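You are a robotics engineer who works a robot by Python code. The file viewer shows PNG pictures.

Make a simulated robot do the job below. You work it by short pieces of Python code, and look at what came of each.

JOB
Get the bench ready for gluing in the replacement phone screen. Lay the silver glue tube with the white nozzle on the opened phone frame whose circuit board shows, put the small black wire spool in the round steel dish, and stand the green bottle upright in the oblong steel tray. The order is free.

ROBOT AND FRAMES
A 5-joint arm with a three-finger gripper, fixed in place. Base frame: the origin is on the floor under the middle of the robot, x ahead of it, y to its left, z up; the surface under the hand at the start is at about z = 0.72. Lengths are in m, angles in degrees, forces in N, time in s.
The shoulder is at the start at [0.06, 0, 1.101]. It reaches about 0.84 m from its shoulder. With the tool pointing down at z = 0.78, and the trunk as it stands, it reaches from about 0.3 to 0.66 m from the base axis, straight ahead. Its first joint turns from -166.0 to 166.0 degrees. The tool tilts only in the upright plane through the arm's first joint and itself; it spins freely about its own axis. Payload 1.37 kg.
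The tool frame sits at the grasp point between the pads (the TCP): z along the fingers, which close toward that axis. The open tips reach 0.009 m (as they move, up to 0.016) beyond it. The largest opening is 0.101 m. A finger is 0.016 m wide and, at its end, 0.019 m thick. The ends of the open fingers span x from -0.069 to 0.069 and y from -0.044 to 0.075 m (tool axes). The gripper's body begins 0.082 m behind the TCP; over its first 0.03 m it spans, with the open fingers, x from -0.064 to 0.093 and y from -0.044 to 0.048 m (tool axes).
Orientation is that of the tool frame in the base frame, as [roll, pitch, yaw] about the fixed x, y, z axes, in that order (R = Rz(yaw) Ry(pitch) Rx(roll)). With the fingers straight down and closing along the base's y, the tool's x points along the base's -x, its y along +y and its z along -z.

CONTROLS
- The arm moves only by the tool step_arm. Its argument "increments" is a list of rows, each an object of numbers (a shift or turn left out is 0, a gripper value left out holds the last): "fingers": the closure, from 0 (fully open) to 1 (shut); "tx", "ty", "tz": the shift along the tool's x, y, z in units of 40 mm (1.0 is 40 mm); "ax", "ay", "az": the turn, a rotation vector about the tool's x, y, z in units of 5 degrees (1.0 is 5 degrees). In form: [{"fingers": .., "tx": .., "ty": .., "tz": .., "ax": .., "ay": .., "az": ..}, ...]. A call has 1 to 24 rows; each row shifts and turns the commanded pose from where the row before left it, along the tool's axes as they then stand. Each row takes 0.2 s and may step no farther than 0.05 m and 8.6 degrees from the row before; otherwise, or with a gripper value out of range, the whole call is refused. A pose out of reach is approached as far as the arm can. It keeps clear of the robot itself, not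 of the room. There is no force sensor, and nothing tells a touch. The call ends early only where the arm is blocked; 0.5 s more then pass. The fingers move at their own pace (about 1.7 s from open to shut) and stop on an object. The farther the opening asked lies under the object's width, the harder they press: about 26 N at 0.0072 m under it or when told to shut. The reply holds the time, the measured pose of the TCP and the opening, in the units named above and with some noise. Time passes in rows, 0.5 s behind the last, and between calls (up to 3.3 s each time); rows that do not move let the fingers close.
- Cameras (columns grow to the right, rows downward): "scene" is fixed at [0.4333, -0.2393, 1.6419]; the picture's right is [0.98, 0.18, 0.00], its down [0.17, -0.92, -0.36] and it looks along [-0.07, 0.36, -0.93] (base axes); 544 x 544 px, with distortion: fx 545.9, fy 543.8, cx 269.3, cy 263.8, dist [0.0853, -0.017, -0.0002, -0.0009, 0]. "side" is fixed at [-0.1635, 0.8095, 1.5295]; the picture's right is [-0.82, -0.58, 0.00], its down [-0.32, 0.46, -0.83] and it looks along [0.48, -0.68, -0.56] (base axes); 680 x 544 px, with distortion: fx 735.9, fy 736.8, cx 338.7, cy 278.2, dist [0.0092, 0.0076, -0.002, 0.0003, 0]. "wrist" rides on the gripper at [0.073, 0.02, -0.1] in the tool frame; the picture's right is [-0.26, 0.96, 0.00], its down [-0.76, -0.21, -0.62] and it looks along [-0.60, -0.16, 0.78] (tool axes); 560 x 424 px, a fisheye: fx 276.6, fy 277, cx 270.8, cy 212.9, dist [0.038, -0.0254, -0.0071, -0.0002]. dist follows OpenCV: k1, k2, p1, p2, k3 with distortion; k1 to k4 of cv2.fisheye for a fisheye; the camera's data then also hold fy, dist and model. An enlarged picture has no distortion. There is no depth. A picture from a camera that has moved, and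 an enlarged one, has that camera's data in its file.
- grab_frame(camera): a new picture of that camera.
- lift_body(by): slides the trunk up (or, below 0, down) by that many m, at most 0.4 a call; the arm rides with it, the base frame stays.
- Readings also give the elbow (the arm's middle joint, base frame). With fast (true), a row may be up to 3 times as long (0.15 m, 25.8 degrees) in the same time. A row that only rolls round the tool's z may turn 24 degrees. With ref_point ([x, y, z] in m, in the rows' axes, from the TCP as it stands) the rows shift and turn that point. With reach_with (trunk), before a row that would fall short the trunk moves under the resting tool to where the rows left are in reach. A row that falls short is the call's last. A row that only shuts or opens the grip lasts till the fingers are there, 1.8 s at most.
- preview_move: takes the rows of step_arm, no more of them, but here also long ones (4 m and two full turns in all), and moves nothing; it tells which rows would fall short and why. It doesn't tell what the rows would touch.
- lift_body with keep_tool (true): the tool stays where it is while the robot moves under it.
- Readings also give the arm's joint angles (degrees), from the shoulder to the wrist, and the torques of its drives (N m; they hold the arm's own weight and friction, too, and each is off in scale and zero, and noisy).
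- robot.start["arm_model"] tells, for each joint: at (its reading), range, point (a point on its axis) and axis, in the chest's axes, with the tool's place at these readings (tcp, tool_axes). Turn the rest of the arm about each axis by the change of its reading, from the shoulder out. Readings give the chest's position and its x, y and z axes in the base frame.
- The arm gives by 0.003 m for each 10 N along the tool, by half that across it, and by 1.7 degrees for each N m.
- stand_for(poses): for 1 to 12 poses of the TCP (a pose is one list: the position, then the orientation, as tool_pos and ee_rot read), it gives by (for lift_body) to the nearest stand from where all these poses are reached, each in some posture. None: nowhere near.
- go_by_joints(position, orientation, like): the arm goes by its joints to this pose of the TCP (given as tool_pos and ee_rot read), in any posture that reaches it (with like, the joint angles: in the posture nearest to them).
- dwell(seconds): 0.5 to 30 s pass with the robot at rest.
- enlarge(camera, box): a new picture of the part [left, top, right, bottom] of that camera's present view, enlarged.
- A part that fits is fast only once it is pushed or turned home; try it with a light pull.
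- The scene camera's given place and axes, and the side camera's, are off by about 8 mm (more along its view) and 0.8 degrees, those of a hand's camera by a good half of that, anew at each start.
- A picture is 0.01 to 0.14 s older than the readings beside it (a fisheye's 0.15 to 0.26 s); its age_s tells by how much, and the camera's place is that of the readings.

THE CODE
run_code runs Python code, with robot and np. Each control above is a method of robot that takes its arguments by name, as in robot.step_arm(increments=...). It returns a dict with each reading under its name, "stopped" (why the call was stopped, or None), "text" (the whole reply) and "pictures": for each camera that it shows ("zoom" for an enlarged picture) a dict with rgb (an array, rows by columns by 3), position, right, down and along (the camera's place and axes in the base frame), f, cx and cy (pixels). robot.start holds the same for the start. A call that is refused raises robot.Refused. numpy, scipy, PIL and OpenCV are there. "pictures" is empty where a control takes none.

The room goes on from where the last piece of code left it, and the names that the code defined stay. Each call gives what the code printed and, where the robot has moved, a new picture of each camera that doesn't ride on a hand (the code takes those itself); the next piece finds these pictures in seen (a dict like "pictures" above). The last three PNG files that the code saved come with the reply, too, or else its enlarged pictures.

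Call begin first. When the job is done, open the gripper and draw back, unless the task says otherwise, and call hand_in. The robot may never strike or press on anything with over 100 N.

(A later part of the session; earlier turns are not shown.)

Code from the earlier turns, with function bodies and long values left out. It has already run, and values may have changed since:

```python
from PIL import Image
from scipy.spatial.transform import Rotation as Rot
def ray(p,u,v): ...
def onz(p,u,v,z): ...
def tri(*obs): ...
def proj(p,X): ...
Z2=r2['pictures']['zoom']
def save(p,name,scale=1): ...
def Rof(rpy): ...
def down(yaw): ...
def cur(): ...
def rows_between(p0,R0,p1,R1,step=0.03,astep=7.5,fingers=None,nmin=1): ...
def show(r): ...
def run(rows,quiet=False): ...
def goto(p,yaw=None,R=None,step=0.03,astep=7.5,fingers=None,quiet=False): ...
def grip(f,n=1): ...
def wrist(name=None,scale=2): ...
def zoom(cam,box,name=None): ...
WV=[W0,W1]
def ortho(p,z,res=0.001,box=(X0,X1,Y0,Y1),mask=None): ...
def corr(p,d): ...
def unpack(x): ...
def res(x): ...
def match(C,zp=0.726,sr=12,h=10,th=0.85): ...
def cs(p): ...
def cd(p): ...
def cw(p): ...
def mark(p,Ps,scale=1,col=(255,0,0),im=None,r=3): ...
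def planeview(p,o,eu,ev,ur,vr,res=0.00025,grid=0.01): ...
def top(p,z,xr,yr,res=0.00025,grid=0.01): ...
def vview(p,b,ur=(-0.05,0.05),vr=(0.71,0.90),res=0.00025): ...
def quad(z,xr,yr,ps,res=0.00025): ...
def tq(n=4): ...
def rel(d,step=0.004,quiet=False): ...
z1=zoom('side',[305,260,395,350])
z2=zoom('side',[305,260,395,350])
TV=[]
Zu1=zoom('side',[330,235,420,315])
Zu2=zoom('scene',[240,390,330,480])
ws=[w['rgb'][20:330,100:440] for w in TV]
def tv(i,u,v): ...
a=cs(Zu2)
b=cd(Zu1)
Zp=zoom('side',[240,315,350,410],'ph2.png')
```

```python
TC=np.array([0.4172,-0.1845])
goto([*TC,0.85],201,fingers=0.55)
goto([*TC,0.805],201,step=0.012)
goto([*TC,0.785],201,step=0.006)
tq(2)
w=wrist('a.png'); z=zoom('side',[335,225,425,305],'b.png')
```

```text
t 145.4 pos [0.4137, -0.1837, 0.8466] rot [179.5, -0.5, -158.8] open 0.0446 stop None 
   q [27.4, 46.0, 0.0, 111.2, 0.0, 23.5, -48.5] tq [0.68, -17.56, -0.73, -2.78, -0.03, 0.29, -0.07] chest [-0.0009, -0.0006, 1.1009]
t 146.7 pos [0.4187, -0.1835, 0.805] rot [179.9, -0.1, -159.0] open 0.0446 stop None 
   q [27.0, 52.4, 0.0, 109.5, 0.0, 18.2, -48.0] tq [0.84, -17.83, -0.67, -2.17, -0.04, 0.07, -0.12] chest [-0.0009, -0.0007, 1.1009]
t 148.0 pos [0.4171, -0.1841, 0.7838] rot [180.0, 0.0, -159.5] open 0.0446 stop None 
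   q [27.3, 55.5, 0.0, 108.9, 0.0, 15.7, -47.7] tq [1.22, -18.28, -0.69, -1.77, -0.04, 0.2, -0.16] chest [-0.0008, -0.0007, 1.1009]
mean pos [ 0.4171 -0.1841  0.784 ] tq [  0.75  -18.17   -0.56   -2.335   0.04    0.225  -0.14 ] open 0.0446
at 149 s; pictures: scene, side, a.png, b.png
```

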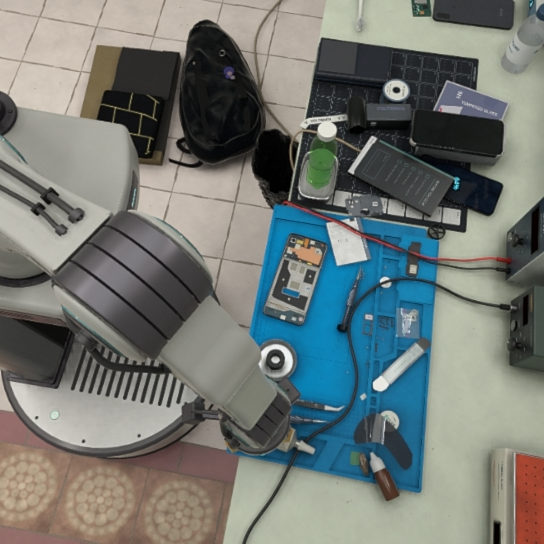

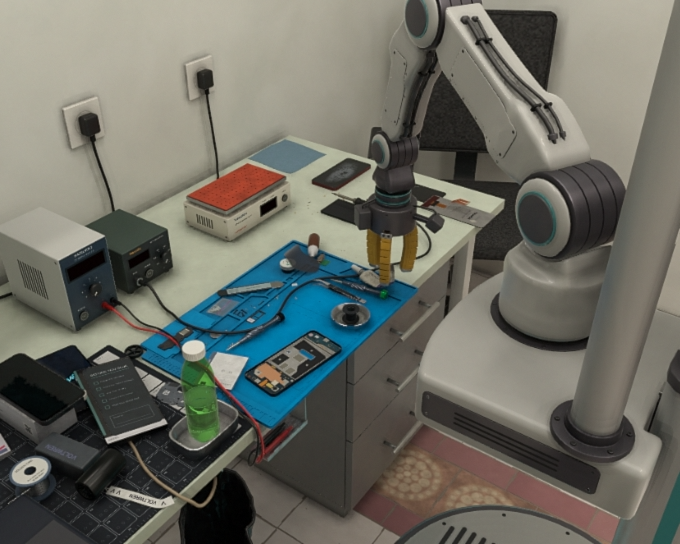

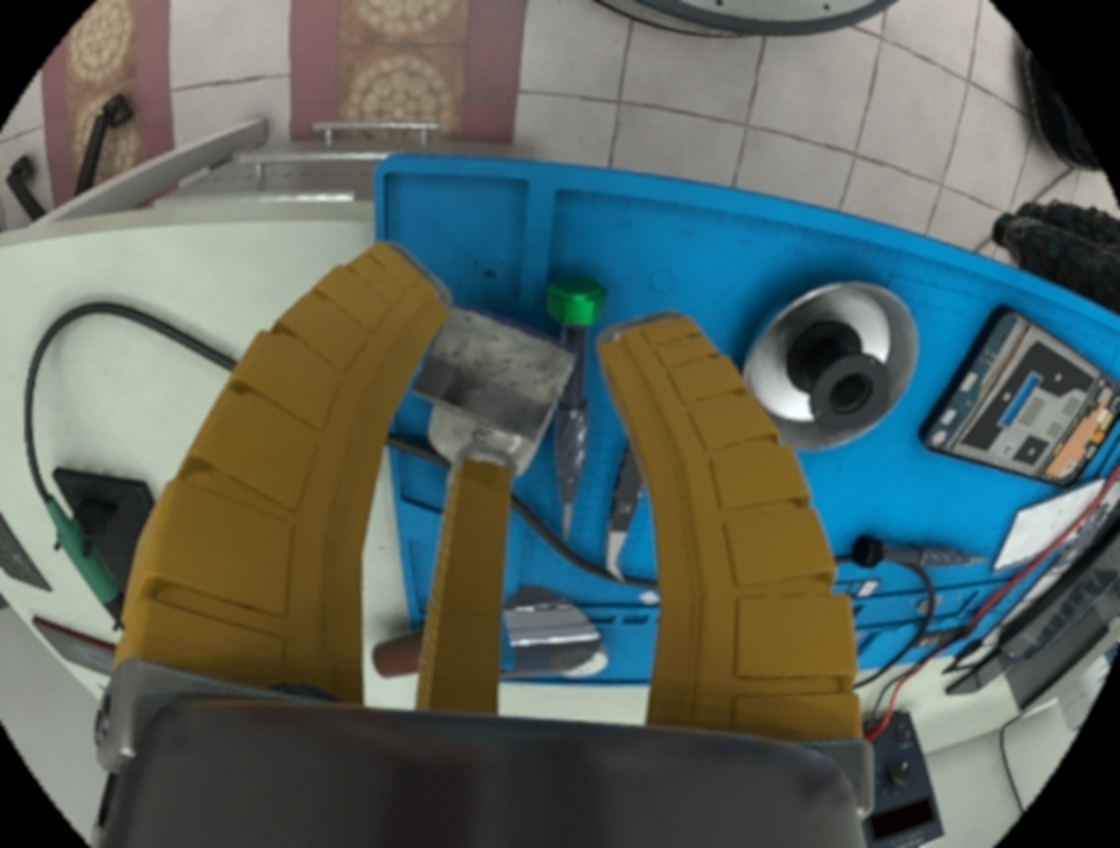

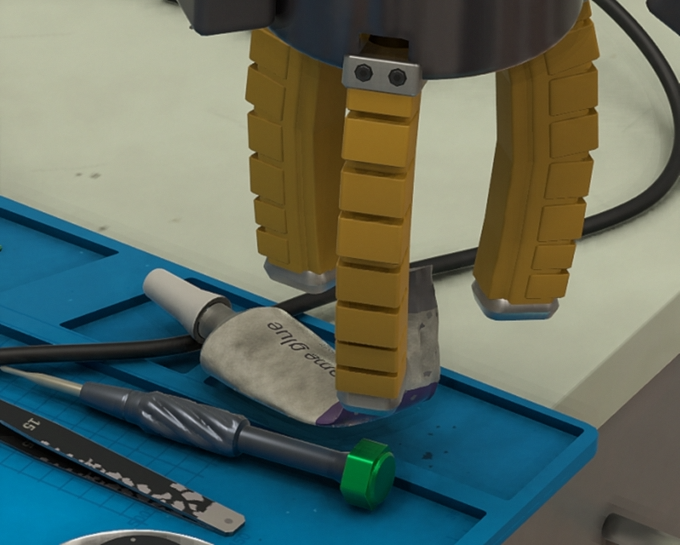

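```python
goto([*TC,0.770],201,step=0.004)
goto([*TC,0.7635],201,step=0.003)
tq(2)
grip(0.70,1)
w1=wrist(); z1=zoom('side',[335,225,425,305])
grip(0.82,1)
tq(2)
w2=wrist(); z2=zoom('side',[335,225,425,305])
Image.fromarray(np.hstack([w1['rgb'][80:300,130:400],w2['rgb'][80:300,130:400]])).resize((1620,660),Image.LANCZOS).save('a.png')
Image.fromarray(np.hstack([z1['rgb'],z2['rgb']])).save('b.png')
```

```text
t 150.0 pos [0.4181, -0.1849, 0.7714] rot [-180.0, 0.0, -159.0] open 0.0446 stop None 
   q [27.1, 57.7, 0.0, 107.8, 0.0, 14.5, -48.1] tq [1.1, -18.31, -0.37, -2.21, -0.03, 0.14, -0.14] chest [-0.0008, -0.0007, 1.1009]
t 151.0 pos [0.4173, -0.185, 0.763] rot [-180.0, 0.0, -159.0] open 0.0446 stop None 
   q [27.2, 58.8, 0.0, 107.6, 0.0, 13.7, -48.2] tq [1.18, -19.03, -0.4, -1.93, -0.12, 0.17, -0.12] chest [-0.0008, -0.0007, 1.1009]
mean pos [ 0.4174 -0.185   0.7631] tq [  0.92  -18.13   -0.785  -2.14   -0.035   0.205  -0.125] open 0.0446
t 153.1 pos [0.4174, -0.185, 0.763] rot [-180.0, 0.0, -159.0] open 0.0293 stop None 
   q [27.2, 58.8, 0.0, 107.6, 0.0, 13.7, -48.2] tq [1.17, -18.1, -0.58, -2.45, -0.03, 0.2, -0.11] chest [-0.0008, -0.0007, 1.1009]
t 154.2 pos [0.4175, -0.1849, 0.7629] rot [-180.0, 0.0, -159.0] open 0.018 stop None 
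   q [27.2, 58.8, 0.0, 107.6, 0.0, 13.7, -48.1] tq [1.13, -18.26, -0.82, -2.09, -0.07, 0.15, -0.11] chest [-0.0008, -0.0007, 1.1009]
mean pos [ 0.4175 -0.1849  0.763 ] tq [  0.905 -17.815  -0.61   -2.155  -0.01    0.2    -0.145] open 0.018
at 155 s; pictures: scene, side, a.png, b.png
```

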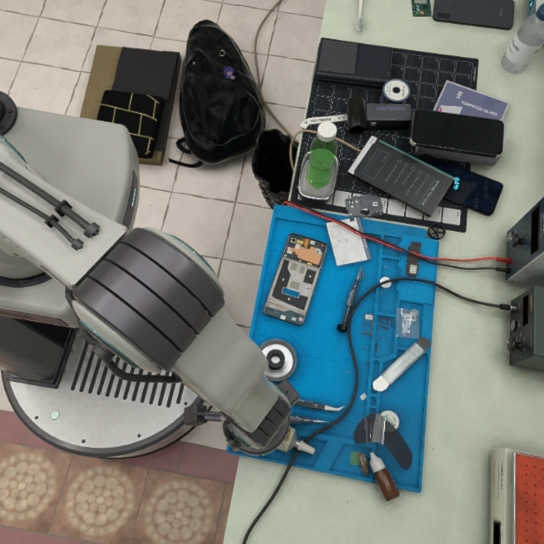

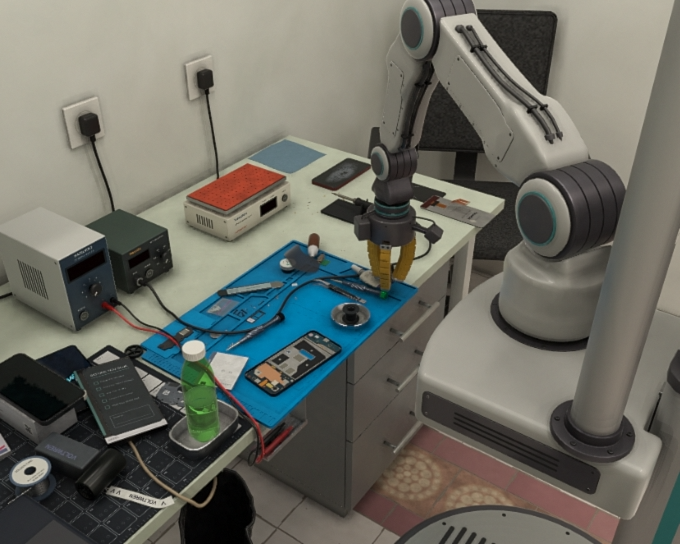

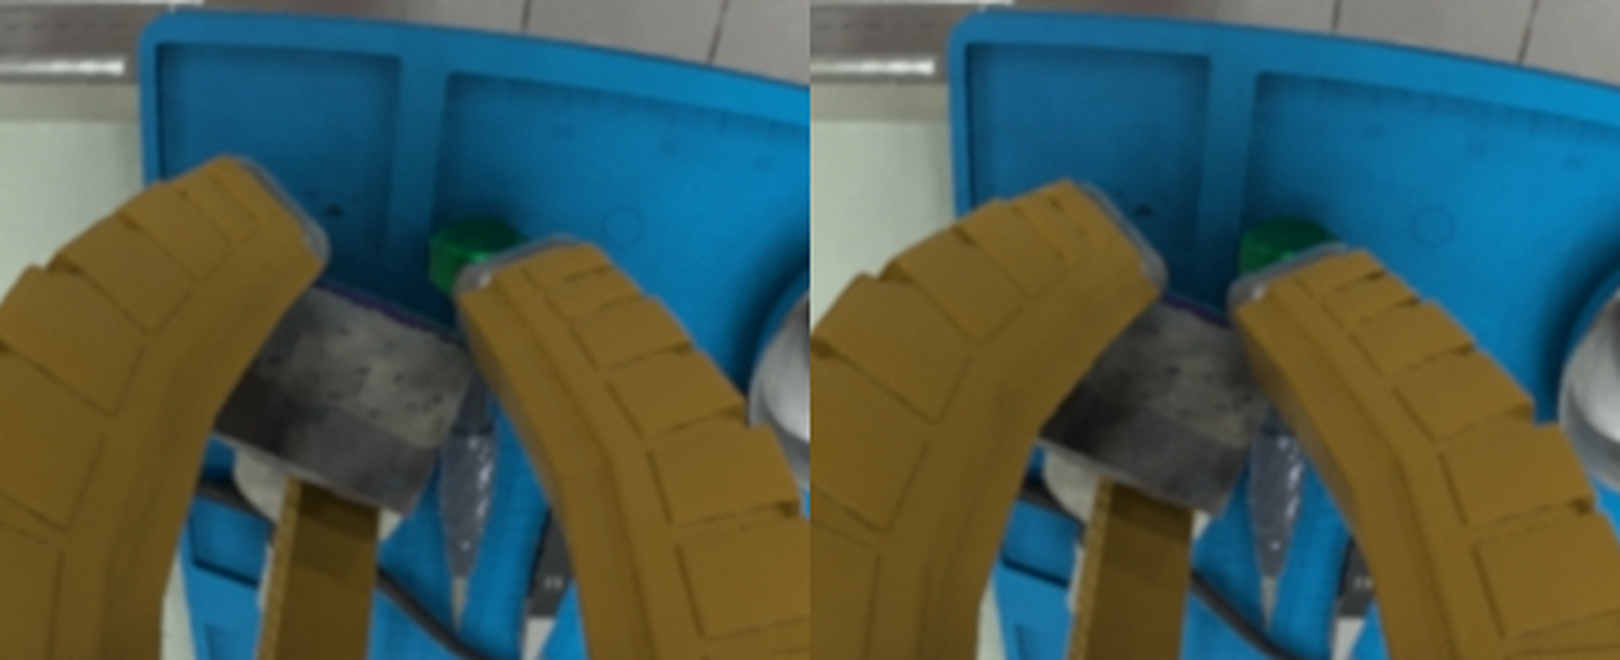

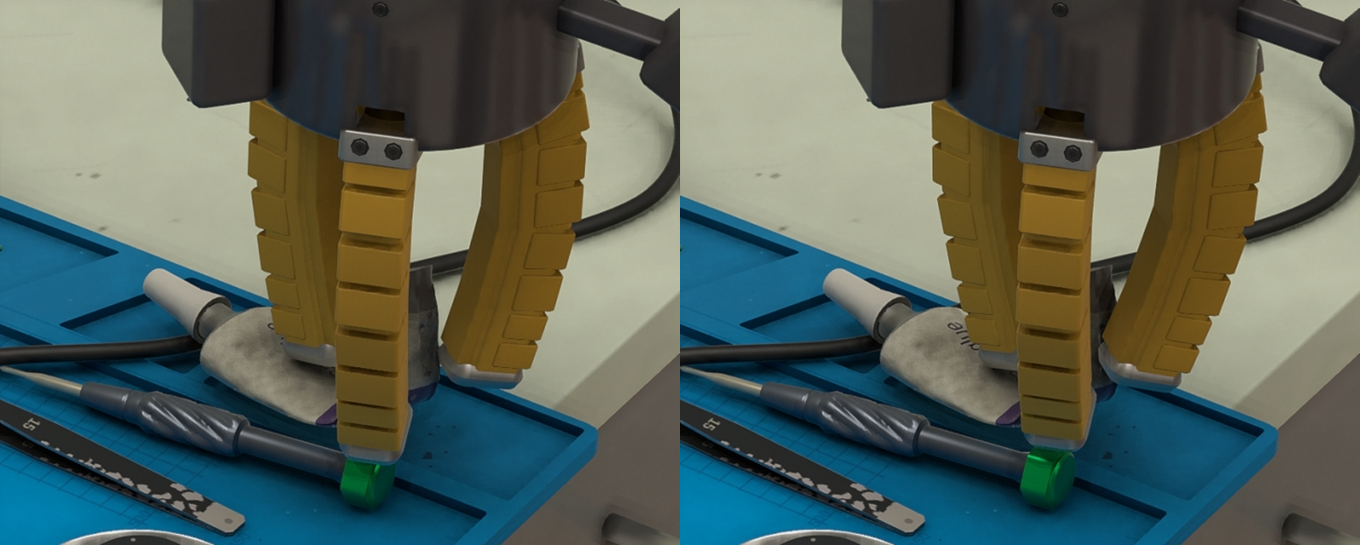

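```python
grip(0.88,1);grip(0.93,1);grip(1.0,2)
tq(2)
w1=wrist(); z1=zoom('side',[335,225,425,305])
rel([0,0,0.012],step=0.003)
tq(3)
w2=wrist(); z2=zoom('side',[335,225,425,305])
Image.fromarray(np.hstack([w1['rgb'][80:300,130:400],w2['rgb'][80:300,130:400]])).resize((1620,660),Image.LANCZOS).save('a.png')
Image.fromarray(np.hstack([z1['rgb'],z2['rgb']])).save('b.png')
```

```text
t 156.1 pos [0.4176, -0.1849, 0.7628] rot [-180.0, 0.0, -159.0] open 0.0118 stop None 
   q [27.2, 58.8, 0.0, 107.5, 0.0, 13.7, -48.1] tq [0.85, -18.05, -0.58, -2.11, -0.03, 0.26, -0.13] chest [-0.0008, -0.0007, 1.1009]
t 157.5 pos [0.4175, -0.1842, 0.7635] rot [179.9, -0.1, -159.0] open 0.0079 stop None 
   q [27.2, 58.9, 0.0, 107.6, 0.0, 13.6, -48.2] tq [1.02, -17.72, -0.57, -2.42, -0.03, 0.18, -0.07] chest [-0.0008, -0.0007, 1.1009]
t 158.4 pos [0.4177, -0.1833, 0.7638] rot [179.9, -0.1, -159.1] open 0.0046 stop None 
   q [27.2, 58.8, 0.0, 107.6, 0.0, 13.8, -48.2] tq [1.07, -17.87, -0.49, -2.06, -0.02, 0.19, -0.07] chest [-0.0008, -0.0007, 1.1009]
mean pos [ 0.4177 -0.1832  0.7637] tq [  0.87  -18.525  -0.43   -2.195  -0.03    0.18   -0.115] open 0.0046
t 160.5 pos [0.4175, -0.1843, 0.7758] rot [179.9, -0.1, -159.1] open 0.0046 stop None 
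   q [27.2, 56.9, 0.0, 108.2, 0.0, 15.0, -48.2] tq [1.0, -17.58, -0.62, -2.2, -0.08, 0.2, -0.1] chest [-0.0008, -0.0007, 1.1009]
mean pos [ 0.4174 -0.1843  0.7755] tq [  1.1067 -17.9667  -0.5967  -2.2367  -0.0067   0.18    -0.1033] open 0.0046
at 162 s; pictures: scene, side, a.png, b.png
```

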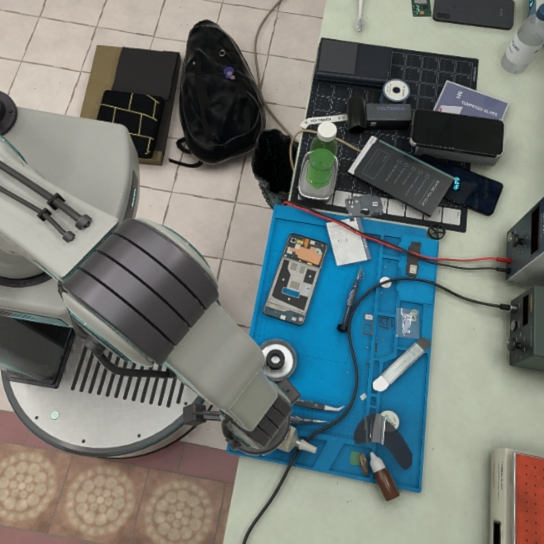

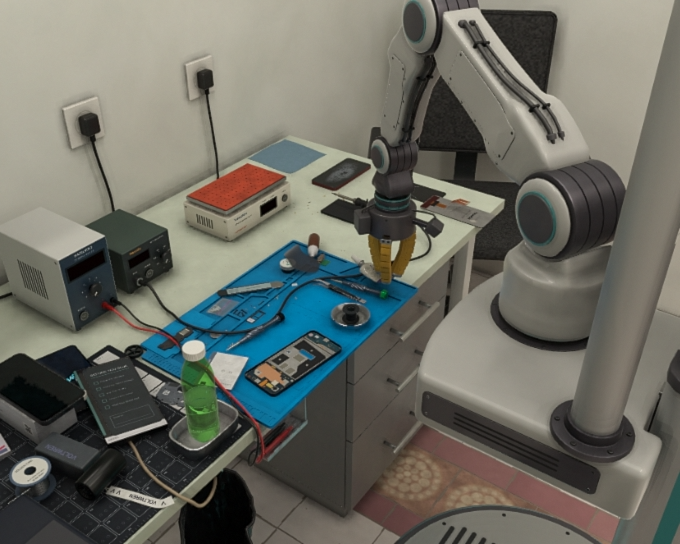

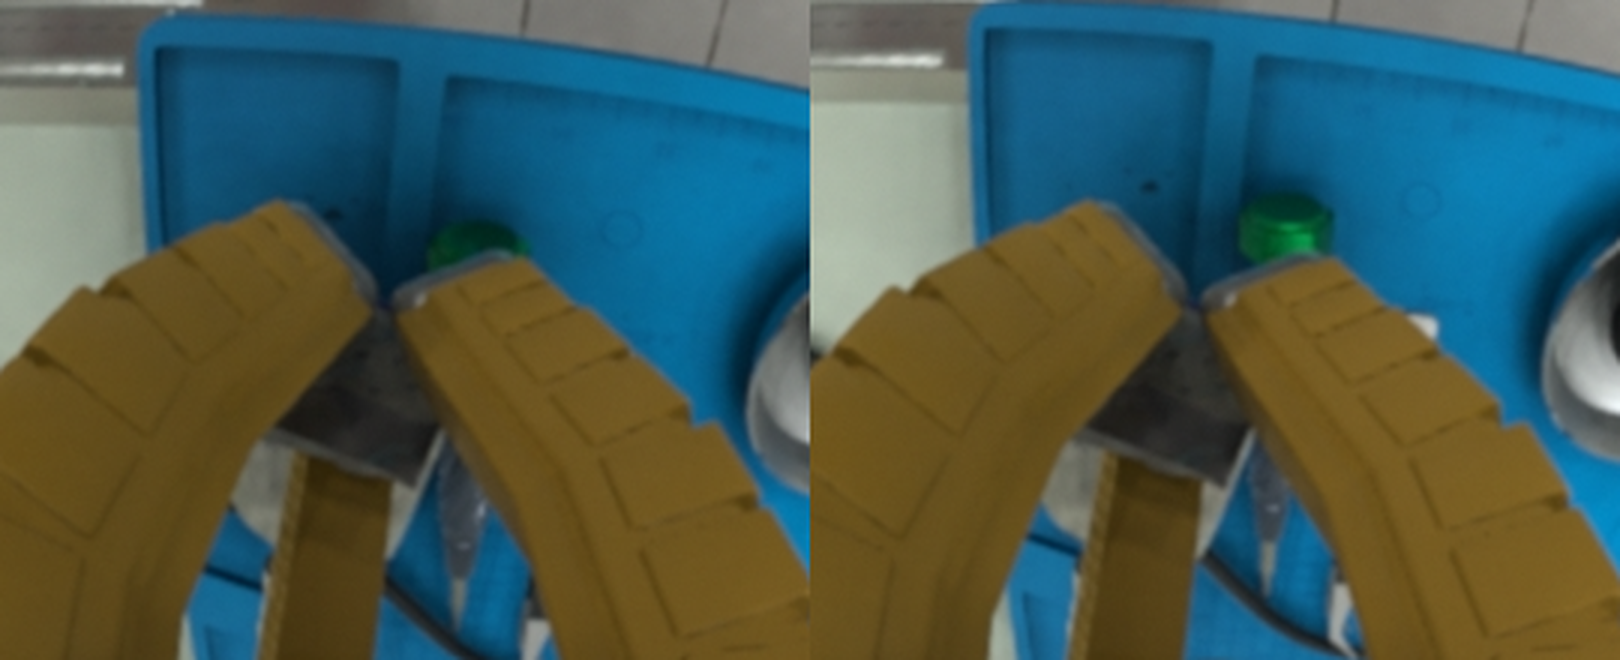

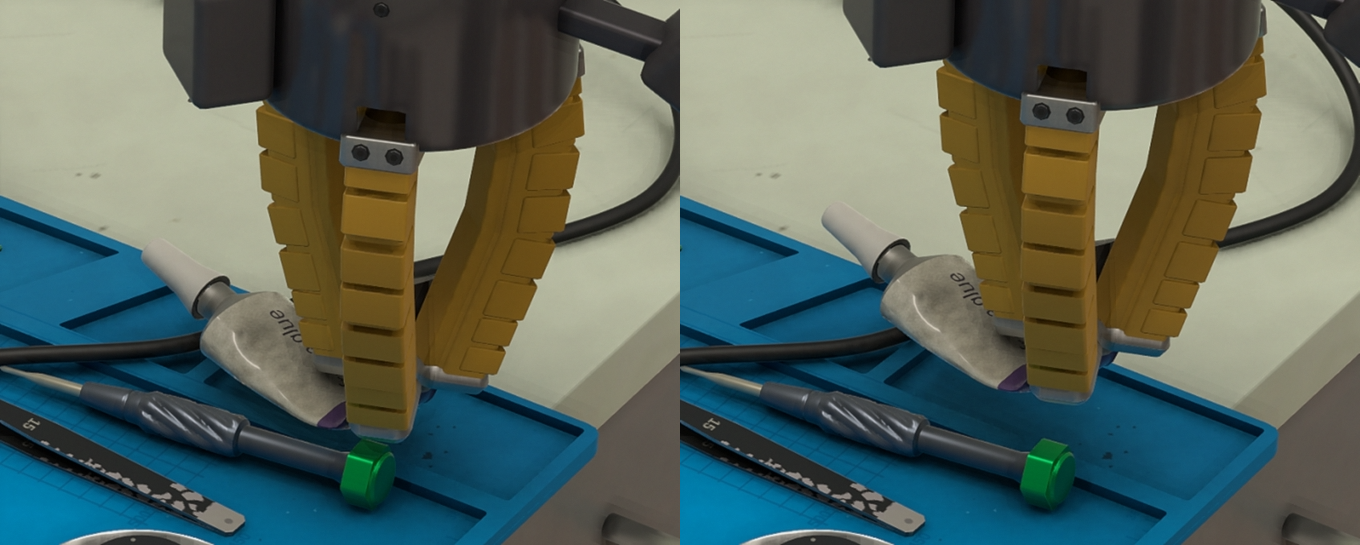

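```python
goto([0.4175,-0.1843,0.82],201,step=0.008)
goto([0.43,-0.08,0.82],245,step=0.012,astep=5)
PT=np.array([0.4357,0.0323])
goto([*PT,0.82],296,step=0.012,astep=5)
goto([*PT,0.785],296,step=0.007)
tq(3)
w=wrist('a.png'); Zq=zoom('side',[255,290,365,400],'b.png'); Zr=zoom('scene',[245,225,355,335],'c.png')
```

```text
t 163.3 pos [0.4173, -0.1842, 0.8172] rot [-179.9, 0.1, -158.7] open 0.0046 stop None 
   q [27.3, 50.1, 0.0, 110.6, 0.0, 19.2, -48.6] tq [0.83, -16.88, -0.48, -2.84, 0.01, 0.28, -0.1] chest [-0.0008, -0.0007, 1.1009]
t 165.6 pos [0.4284, -0.0792, 0.8236] rot [-179.3, 0.0, -115.0] open 0.0046 stop None 
   q [12.2, 47.6, 0.0, 117.5, 0.0, 14.3, -77.2] tq [0.97, -17.26, -0.55, -2.41, -0.04, 0.25, -0.07] chest [-0.0008, -0.0003, 1.1009]
t 168.2 pos [0.4364, 0.0331, 0.8219] rot [179.9, 0.0, -64.0] open 0.0046 stop None 
   q [-4.9, 47.9, 0.0, 116.6, 0.0, 15.5, -111.0] tq [1.04, -16.27, -0.33, -2.23, -0.01, 0.17, -0.04] chest [-0.0007, 0.0001, 1.1009]
t 169.8 pos [0.4369, 0.0311, 0.7849] rot [179.9, 0.0, -63.8] open 0.0046 stop None 
   q [-4.7, 53.9, 0.0, 115.2, 0.0, 11.0, -111.5] tq [1.35, -17.88, -0.14, -1.34, -0.06, 0.13, -0.12] chest [-0.0007, 0.0001, 1.1009]
mean pos [0.4369 0.0311 0.7852] tq [  0.91   -17.6567  -0.2267  -1.83    -0.03     0.1833  -0.1433] open 0.0046
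at 171 s; pictures: scene, side, a.png, b.png, c.png
```

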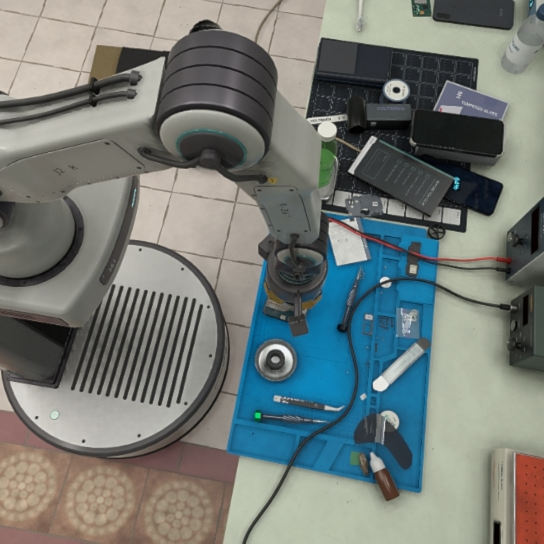

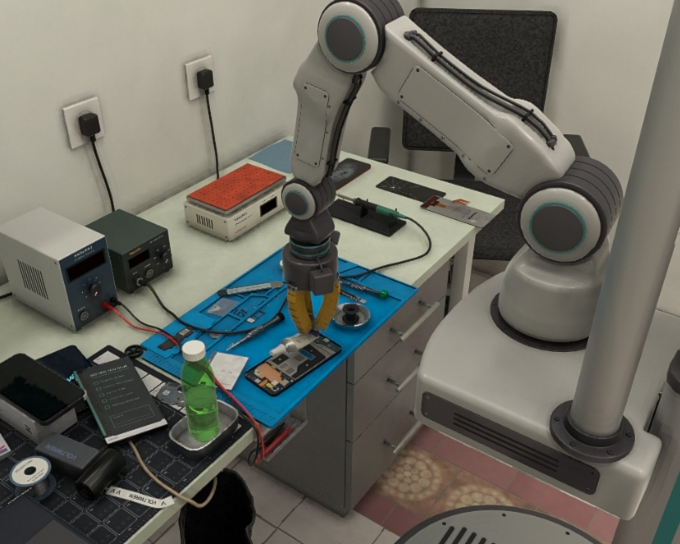

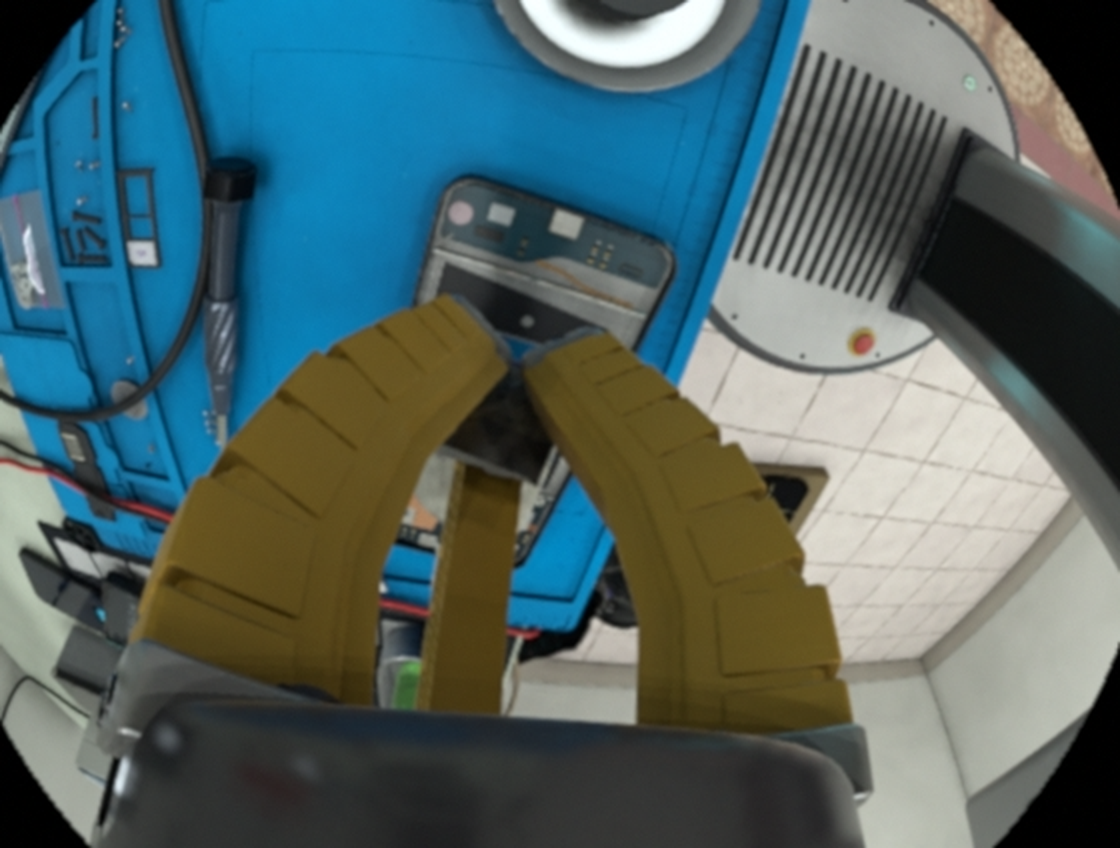

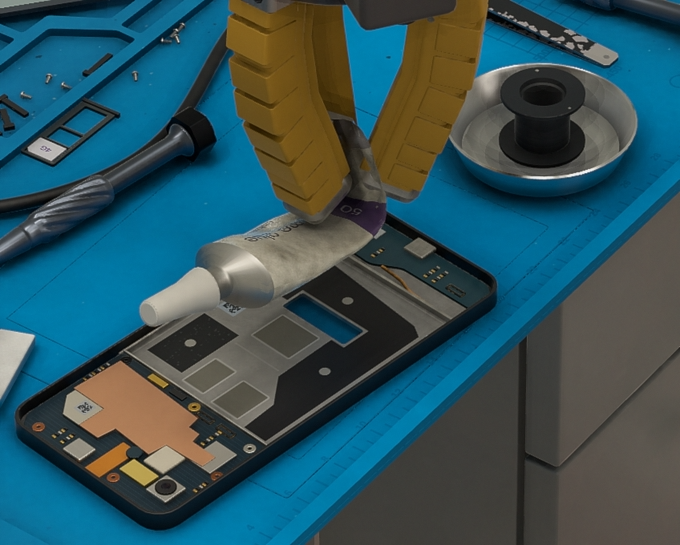

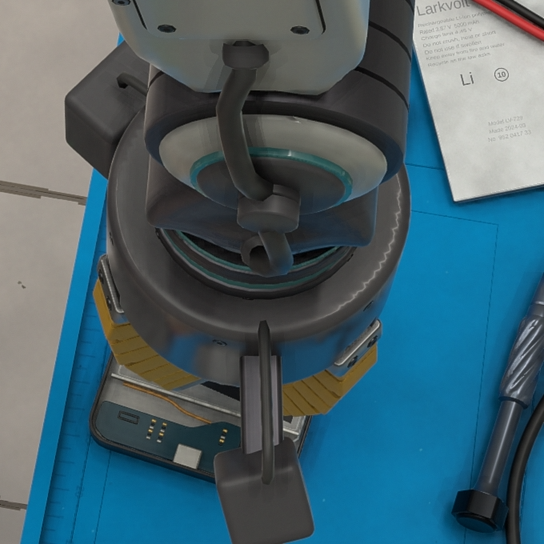

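```python
def into(p,pos,R,pos2,R2):
    M=(R2*R.inv()); q=dict(p)
    q['position']=M.apply(np.array(p['position'])-pos)+pos2
    for k in ('right','down','along'): q[k]=M.apply(p[k])
    return q
pn=np.array([0.4369,0.0311,0.7852])
q1=into(cd(z2),np.array([0.4174,-0.1843,0.7755]),Rof([179.9,-0.1,-159.1]),pn,Rof([179.9,0,-63.8]))
print('tip',tri((q1,153,211),(cd(Zq),147,314)))
print('pur+',tri((q1,318,386),(cd(Zq),375,237)))
print('sh+',tri((q1,203,309),(cd(Zq),273,293)))
print('phone plate dot',tri((cs(Z2),115,438),(cd(Zp),434,205)),tri((cs(Z2),101,388),(cd(Zp),408,287)),tri((cs(Z2),171,379),(cd(Zp),252,254)))
print('board',tri((cs(Z2),191,313),(cd(Zp),129,327)),tri((cs(Z2),146,491),(cd(Zp),430,113)))
```

```text
tip (array([0.4459, 0.1278, 0.7696]), [0.0004, 0.0004])
pur+ (array([0.4163, 0.0445, 0.761 ]), [0.0001, 0.0001])
sh+ (array([0.4233, 0.0905, 0.7636]), [0.0008, 0.0008])
phone plate dot (array([0.432 , 0.0403, 0.7229]), [0.0002, 0.0002]) (array([0.4163, 0.074 , 0.7225]), [0.0, 0.0]) (array([0.4624, 0.0893, 0.7228]), [0.0003, 0.0003])
board (array([0.4681, 0.1384, 0.7271]), [0.0007, 0.0007]) (array([0.4586, 0.0072, 0.7241]), [0.0, 0.0])
at 171 s; pictures: none, as the robot has not moved
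```

```python
PT=np.array([0.431,0.032])
az=np.arctan2(PT[1],PT[0]-0.06)
Rt=Rot.from_rotvec(np.radians(-8)*np.array([-np.sin(az),np.cos(az),0]))*down(296)
goto([*PT,0.78],R=Rt,astep=2)
goto([*PT,0.768],R=Rt,step=0.004)
goto([*PT,0.761],R=Rt,step=0.003)
tq(4)
zs=[zoom('side',[255,300,355,390])]
for k in range(2):
    rel([0,0,-0.002],quiet=True); tq(4)
    zs.append(zoom('side',[255,300,355,390]))
Image.fromarray(np.hstack([z['rgb'][:,70:-50] for z in zs])).save('b.png')
```

```text
t 172.2 pos [0.4313, 0.0344, 0.7799] rot [-172.3, -3.0, -64.3] open 0.0046 stop None 
   q [-5.0, 53.5, 0.0, 124.2, 0.0, -6.0, -110.7] tq [1.58, -16.32, -0.01, -1.43, -0.05, -0.36, -0.16] chest [-0.0008, 0.0001, 1.1009]
t 173.3 pos [0.4305, 0.0313, 0.769] rot [-172.8, -2.8, -64.4] open 0.0046 stop None 
   q [-4.7, 55.6, 0.0, 123.0, 0.0, -6.3, -111.0] tq [1.29, -16.83, -0.57, -1.64, -0.07, -0.08, -0.2] chest [-0.0007, 0.0001, 1.1009]
t 174.2 pos [0.4295, 0.0326, 0.7586] rot [-172.5, -3.1, -64.0] open 0.0046 stop None 
   q [-4.9, 57.1, 0.0, 122.8, 0.0, -8.1, -111.4] tq [0.67, -17.22, -0.35, -0.73, -0.03, -0.25, -0.11] chest [-0.0007, 0.0001, 1.1009]
mean pos [0.4295 0.0327 0.7589] tq [  0.9    -17.0425  -0.435   -1.2     -0.03    -0.155   -0.115 ] open 0.0046
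mean pos [0.4305 0.031  0.7584] tq [  0.87   -16.9125  -0.46    -1.2675  -0.07    -0.1575  -0.1175] open 0.0046
mean pos [0.4303 0.0322 0.7562] tq [  0.8675 -16.6525  -0.555   -1.25    -0.0575  -0.0925  -0.1525] open 0.0055
at 179 s; pictures: scene, side, b.png
```

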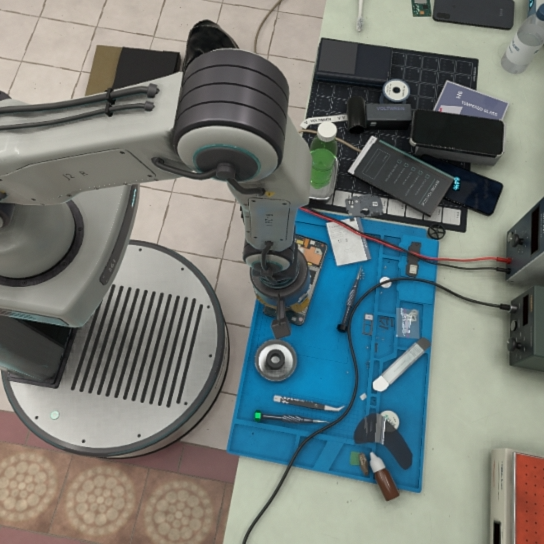

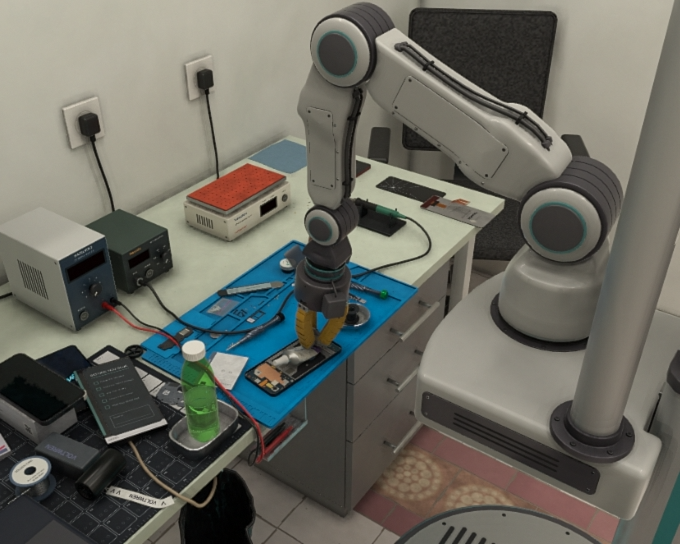

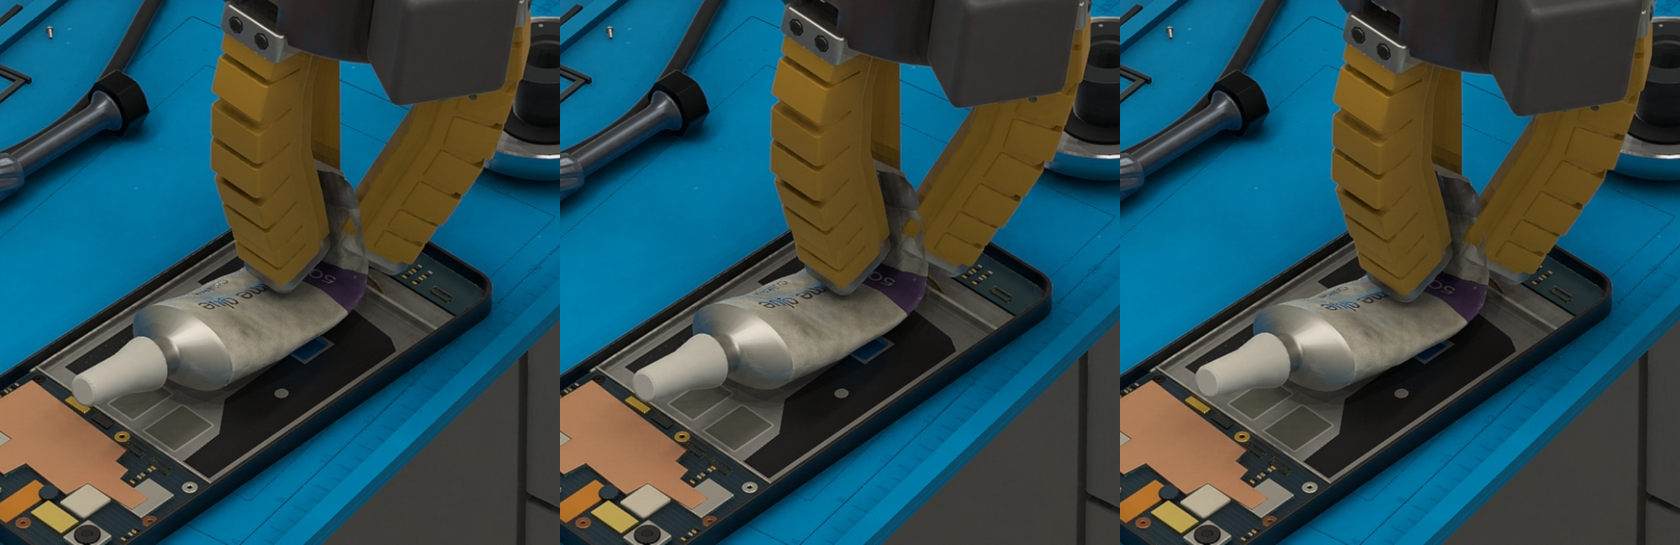

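```python
grip(0.91,1);grip(0.86,1)
z1=zoom('side',[255,300,355,390])
grip(0.78,1)
rel([0,0,0.003])
grip(0.65,2)
z2=zoom('side',[255,300,355,390])
Image.fromarray(np.hstack([z1['rgb'],z2['rgb']])).save('b.png')
w=wrist('a.png')
```

```text
t 179.8 pos [0.4295, 0.0314, 0.7565] rot [-172.5, -3.1, -64.0] open 0.0093 stop None 
   q [-4.9, 57.7, 0.0, 122.6, 0.0, -8.4, -111.4] tq [1.1, -16.51, -0.42, -1.13, -0.03, -0.1, -0.13] chest [-0.0007, 0.0001, 1.1009]
t 180.7 pos [0.4298, 0.0311, 0.7564] rot [-172.5, -3.1, -64.0] open 0.0139 stop None 
   q [-4.9, 57.7, 0.0, 122.5, 0.0, -8.3, -111.4] tq [0.8, -16.56, -0.28, -1.15, 0.01, -0.08, -0.13] chest [-0.0008, 0.0001, 1.1009]
t 181.6 pos [0.4292, 0.0311, 0.7562] rot [-172.5, -3.1, -64.0] open 0.0215 stop None 
   q [-4.9, 57.7, 0.0, 122.6, 0.0, -8.5, -111.4] tq [1.21, -16.49, -0.36, -1.05, -0.01, -0.12, -0.13] chest [-0.0008, 0.0001, 1.1009]
t 182.1 pos [0.4309, 0.0326, 0.7585] rot [-172.5, -3.1, -64.0] open 0.0215 stop None 
   q [-5.0, 57.2, 0.0, 122.8, 0.0, -8.2, -111.3] tq [1.24, -16.85, -0.6, -1.17, -0.03, -0.05, -0.14] chest [-0.0008, 0.0001, 1.1009]
t 183.3 pos [0.4312, 0.0322, 0.7584] rot [-172.5, -3.1, -64.0] open 0.0348 stop None 
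   q [-4.9, 57.2, 0.0, 122.7, 0.0, -8.1, -111.4] tq [1.01, -16.31, -0.53, -1.12, -0.07, -0.1, -0.15] chest [-0.0008, 0.0001, 1.1009]
at 183 s; pictures: scene, side, b.png, a.png
```

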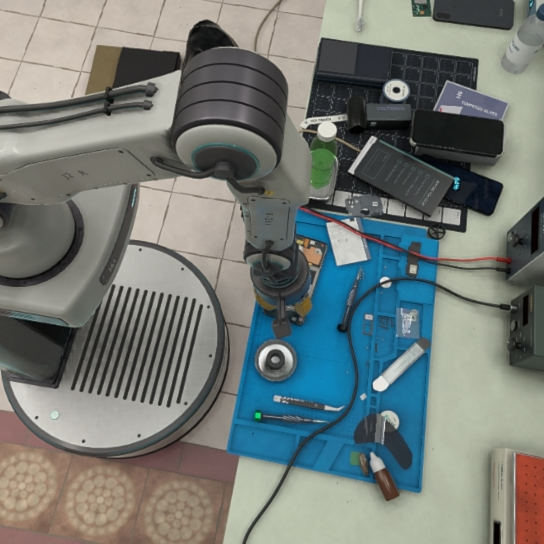

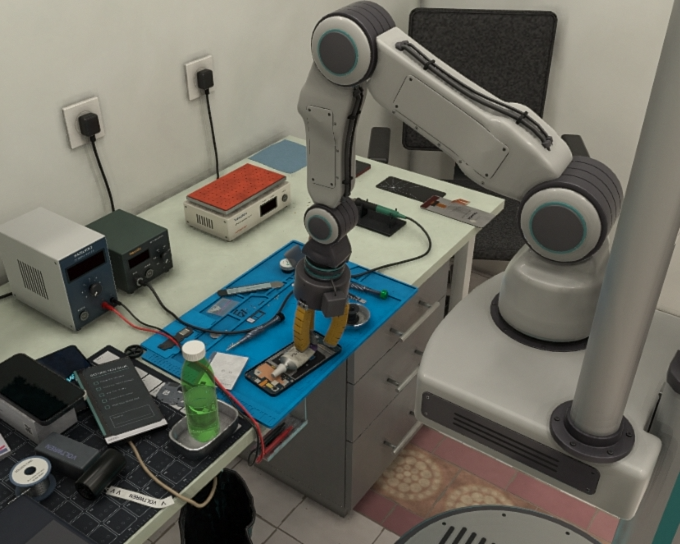

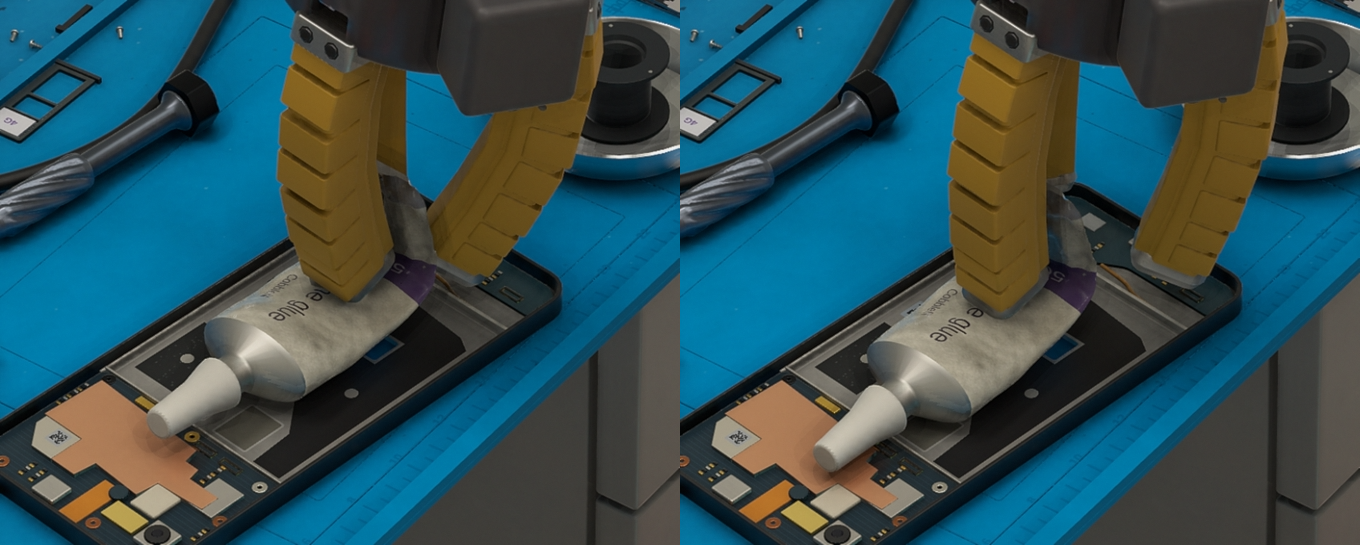

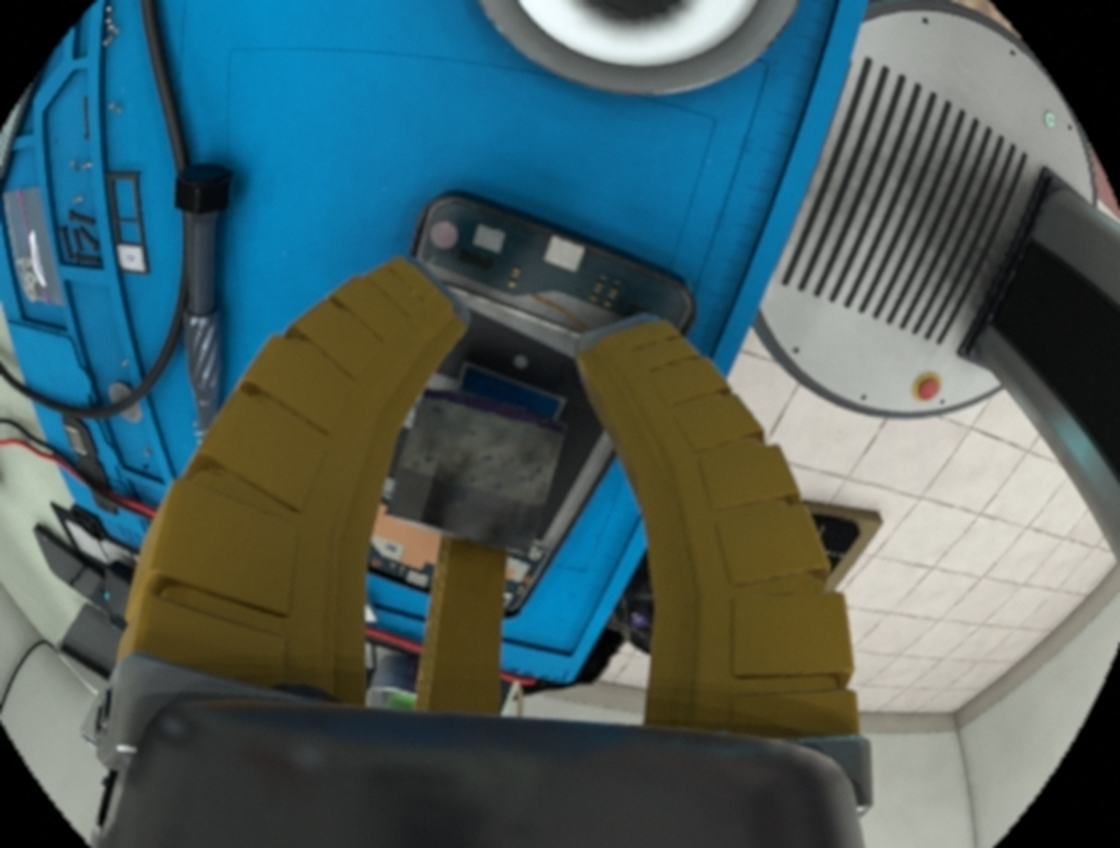

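```python
rel([0,0.001,0.004])
grip(0.52,1)
rel([0,0.003,0.004])
grip(0.35,1)
z1=zoom('side',[255,300,355,390]); w=wrist('a.png')
z1b=z1
Image.fromarray(z1['rgb']).save('b.png')
```

```text
t 183.9 pos [0.4303, 0.0337, 0.7619] rot [-172.5, -3.1, -64.0] open 0.0348 stop None 
   q [-5.0, 56.6, 0.0, 122.9, 0.0, -7.7, -111.3] tq [0.91, -16.48, -0.6, -0.95, -0.05, 0.07, -0.12] chest [-0.0008, 0.0001, 1.1009]
t 184.9 pos [0.4298, 0.0341, 0.7621] rot [-172.5, -3.1, -64.0] open 0.0472 stop None 
   q [-5.1, 56.6, 0.0, 123.0, 0.0, -7.7, -111.2] tq [1.11, -16.4, -0.46, -1.07, -0.05, -0.07, -0.09] chest [-0.0008, 0.0001, 1.1009]
t 185.6 pos [0.4295, 0.0352, 0.7672] rot [-172.4, -2.9, -63.9] open 0.0472 stop None 
   q [-5.4, 55.7, 0.0, 123.3, 0.0, -7.1, -110.9] tq [1.01, -16.91, -0.67, -1.55, -0.03, 0.0, -0.09] chest [-0.0008, 0.0001, 1.1009]
t 186.8 pos [0.4297, 0.0348, 0.767] rot [-172.4, -2.9, -63.9] open 0.0639 stop None 
   q [-5.4, 55.7, 0.0, 123.2, 0.0, -7.1, -111.0] tq [0.92, -16.49, -0.85, -1.02, -0.09, -0.09, -0.18] chest [-0.0008, 0.0001, 1.1009]
at 187 s; pictures: scene, side, a.png, b.png
```

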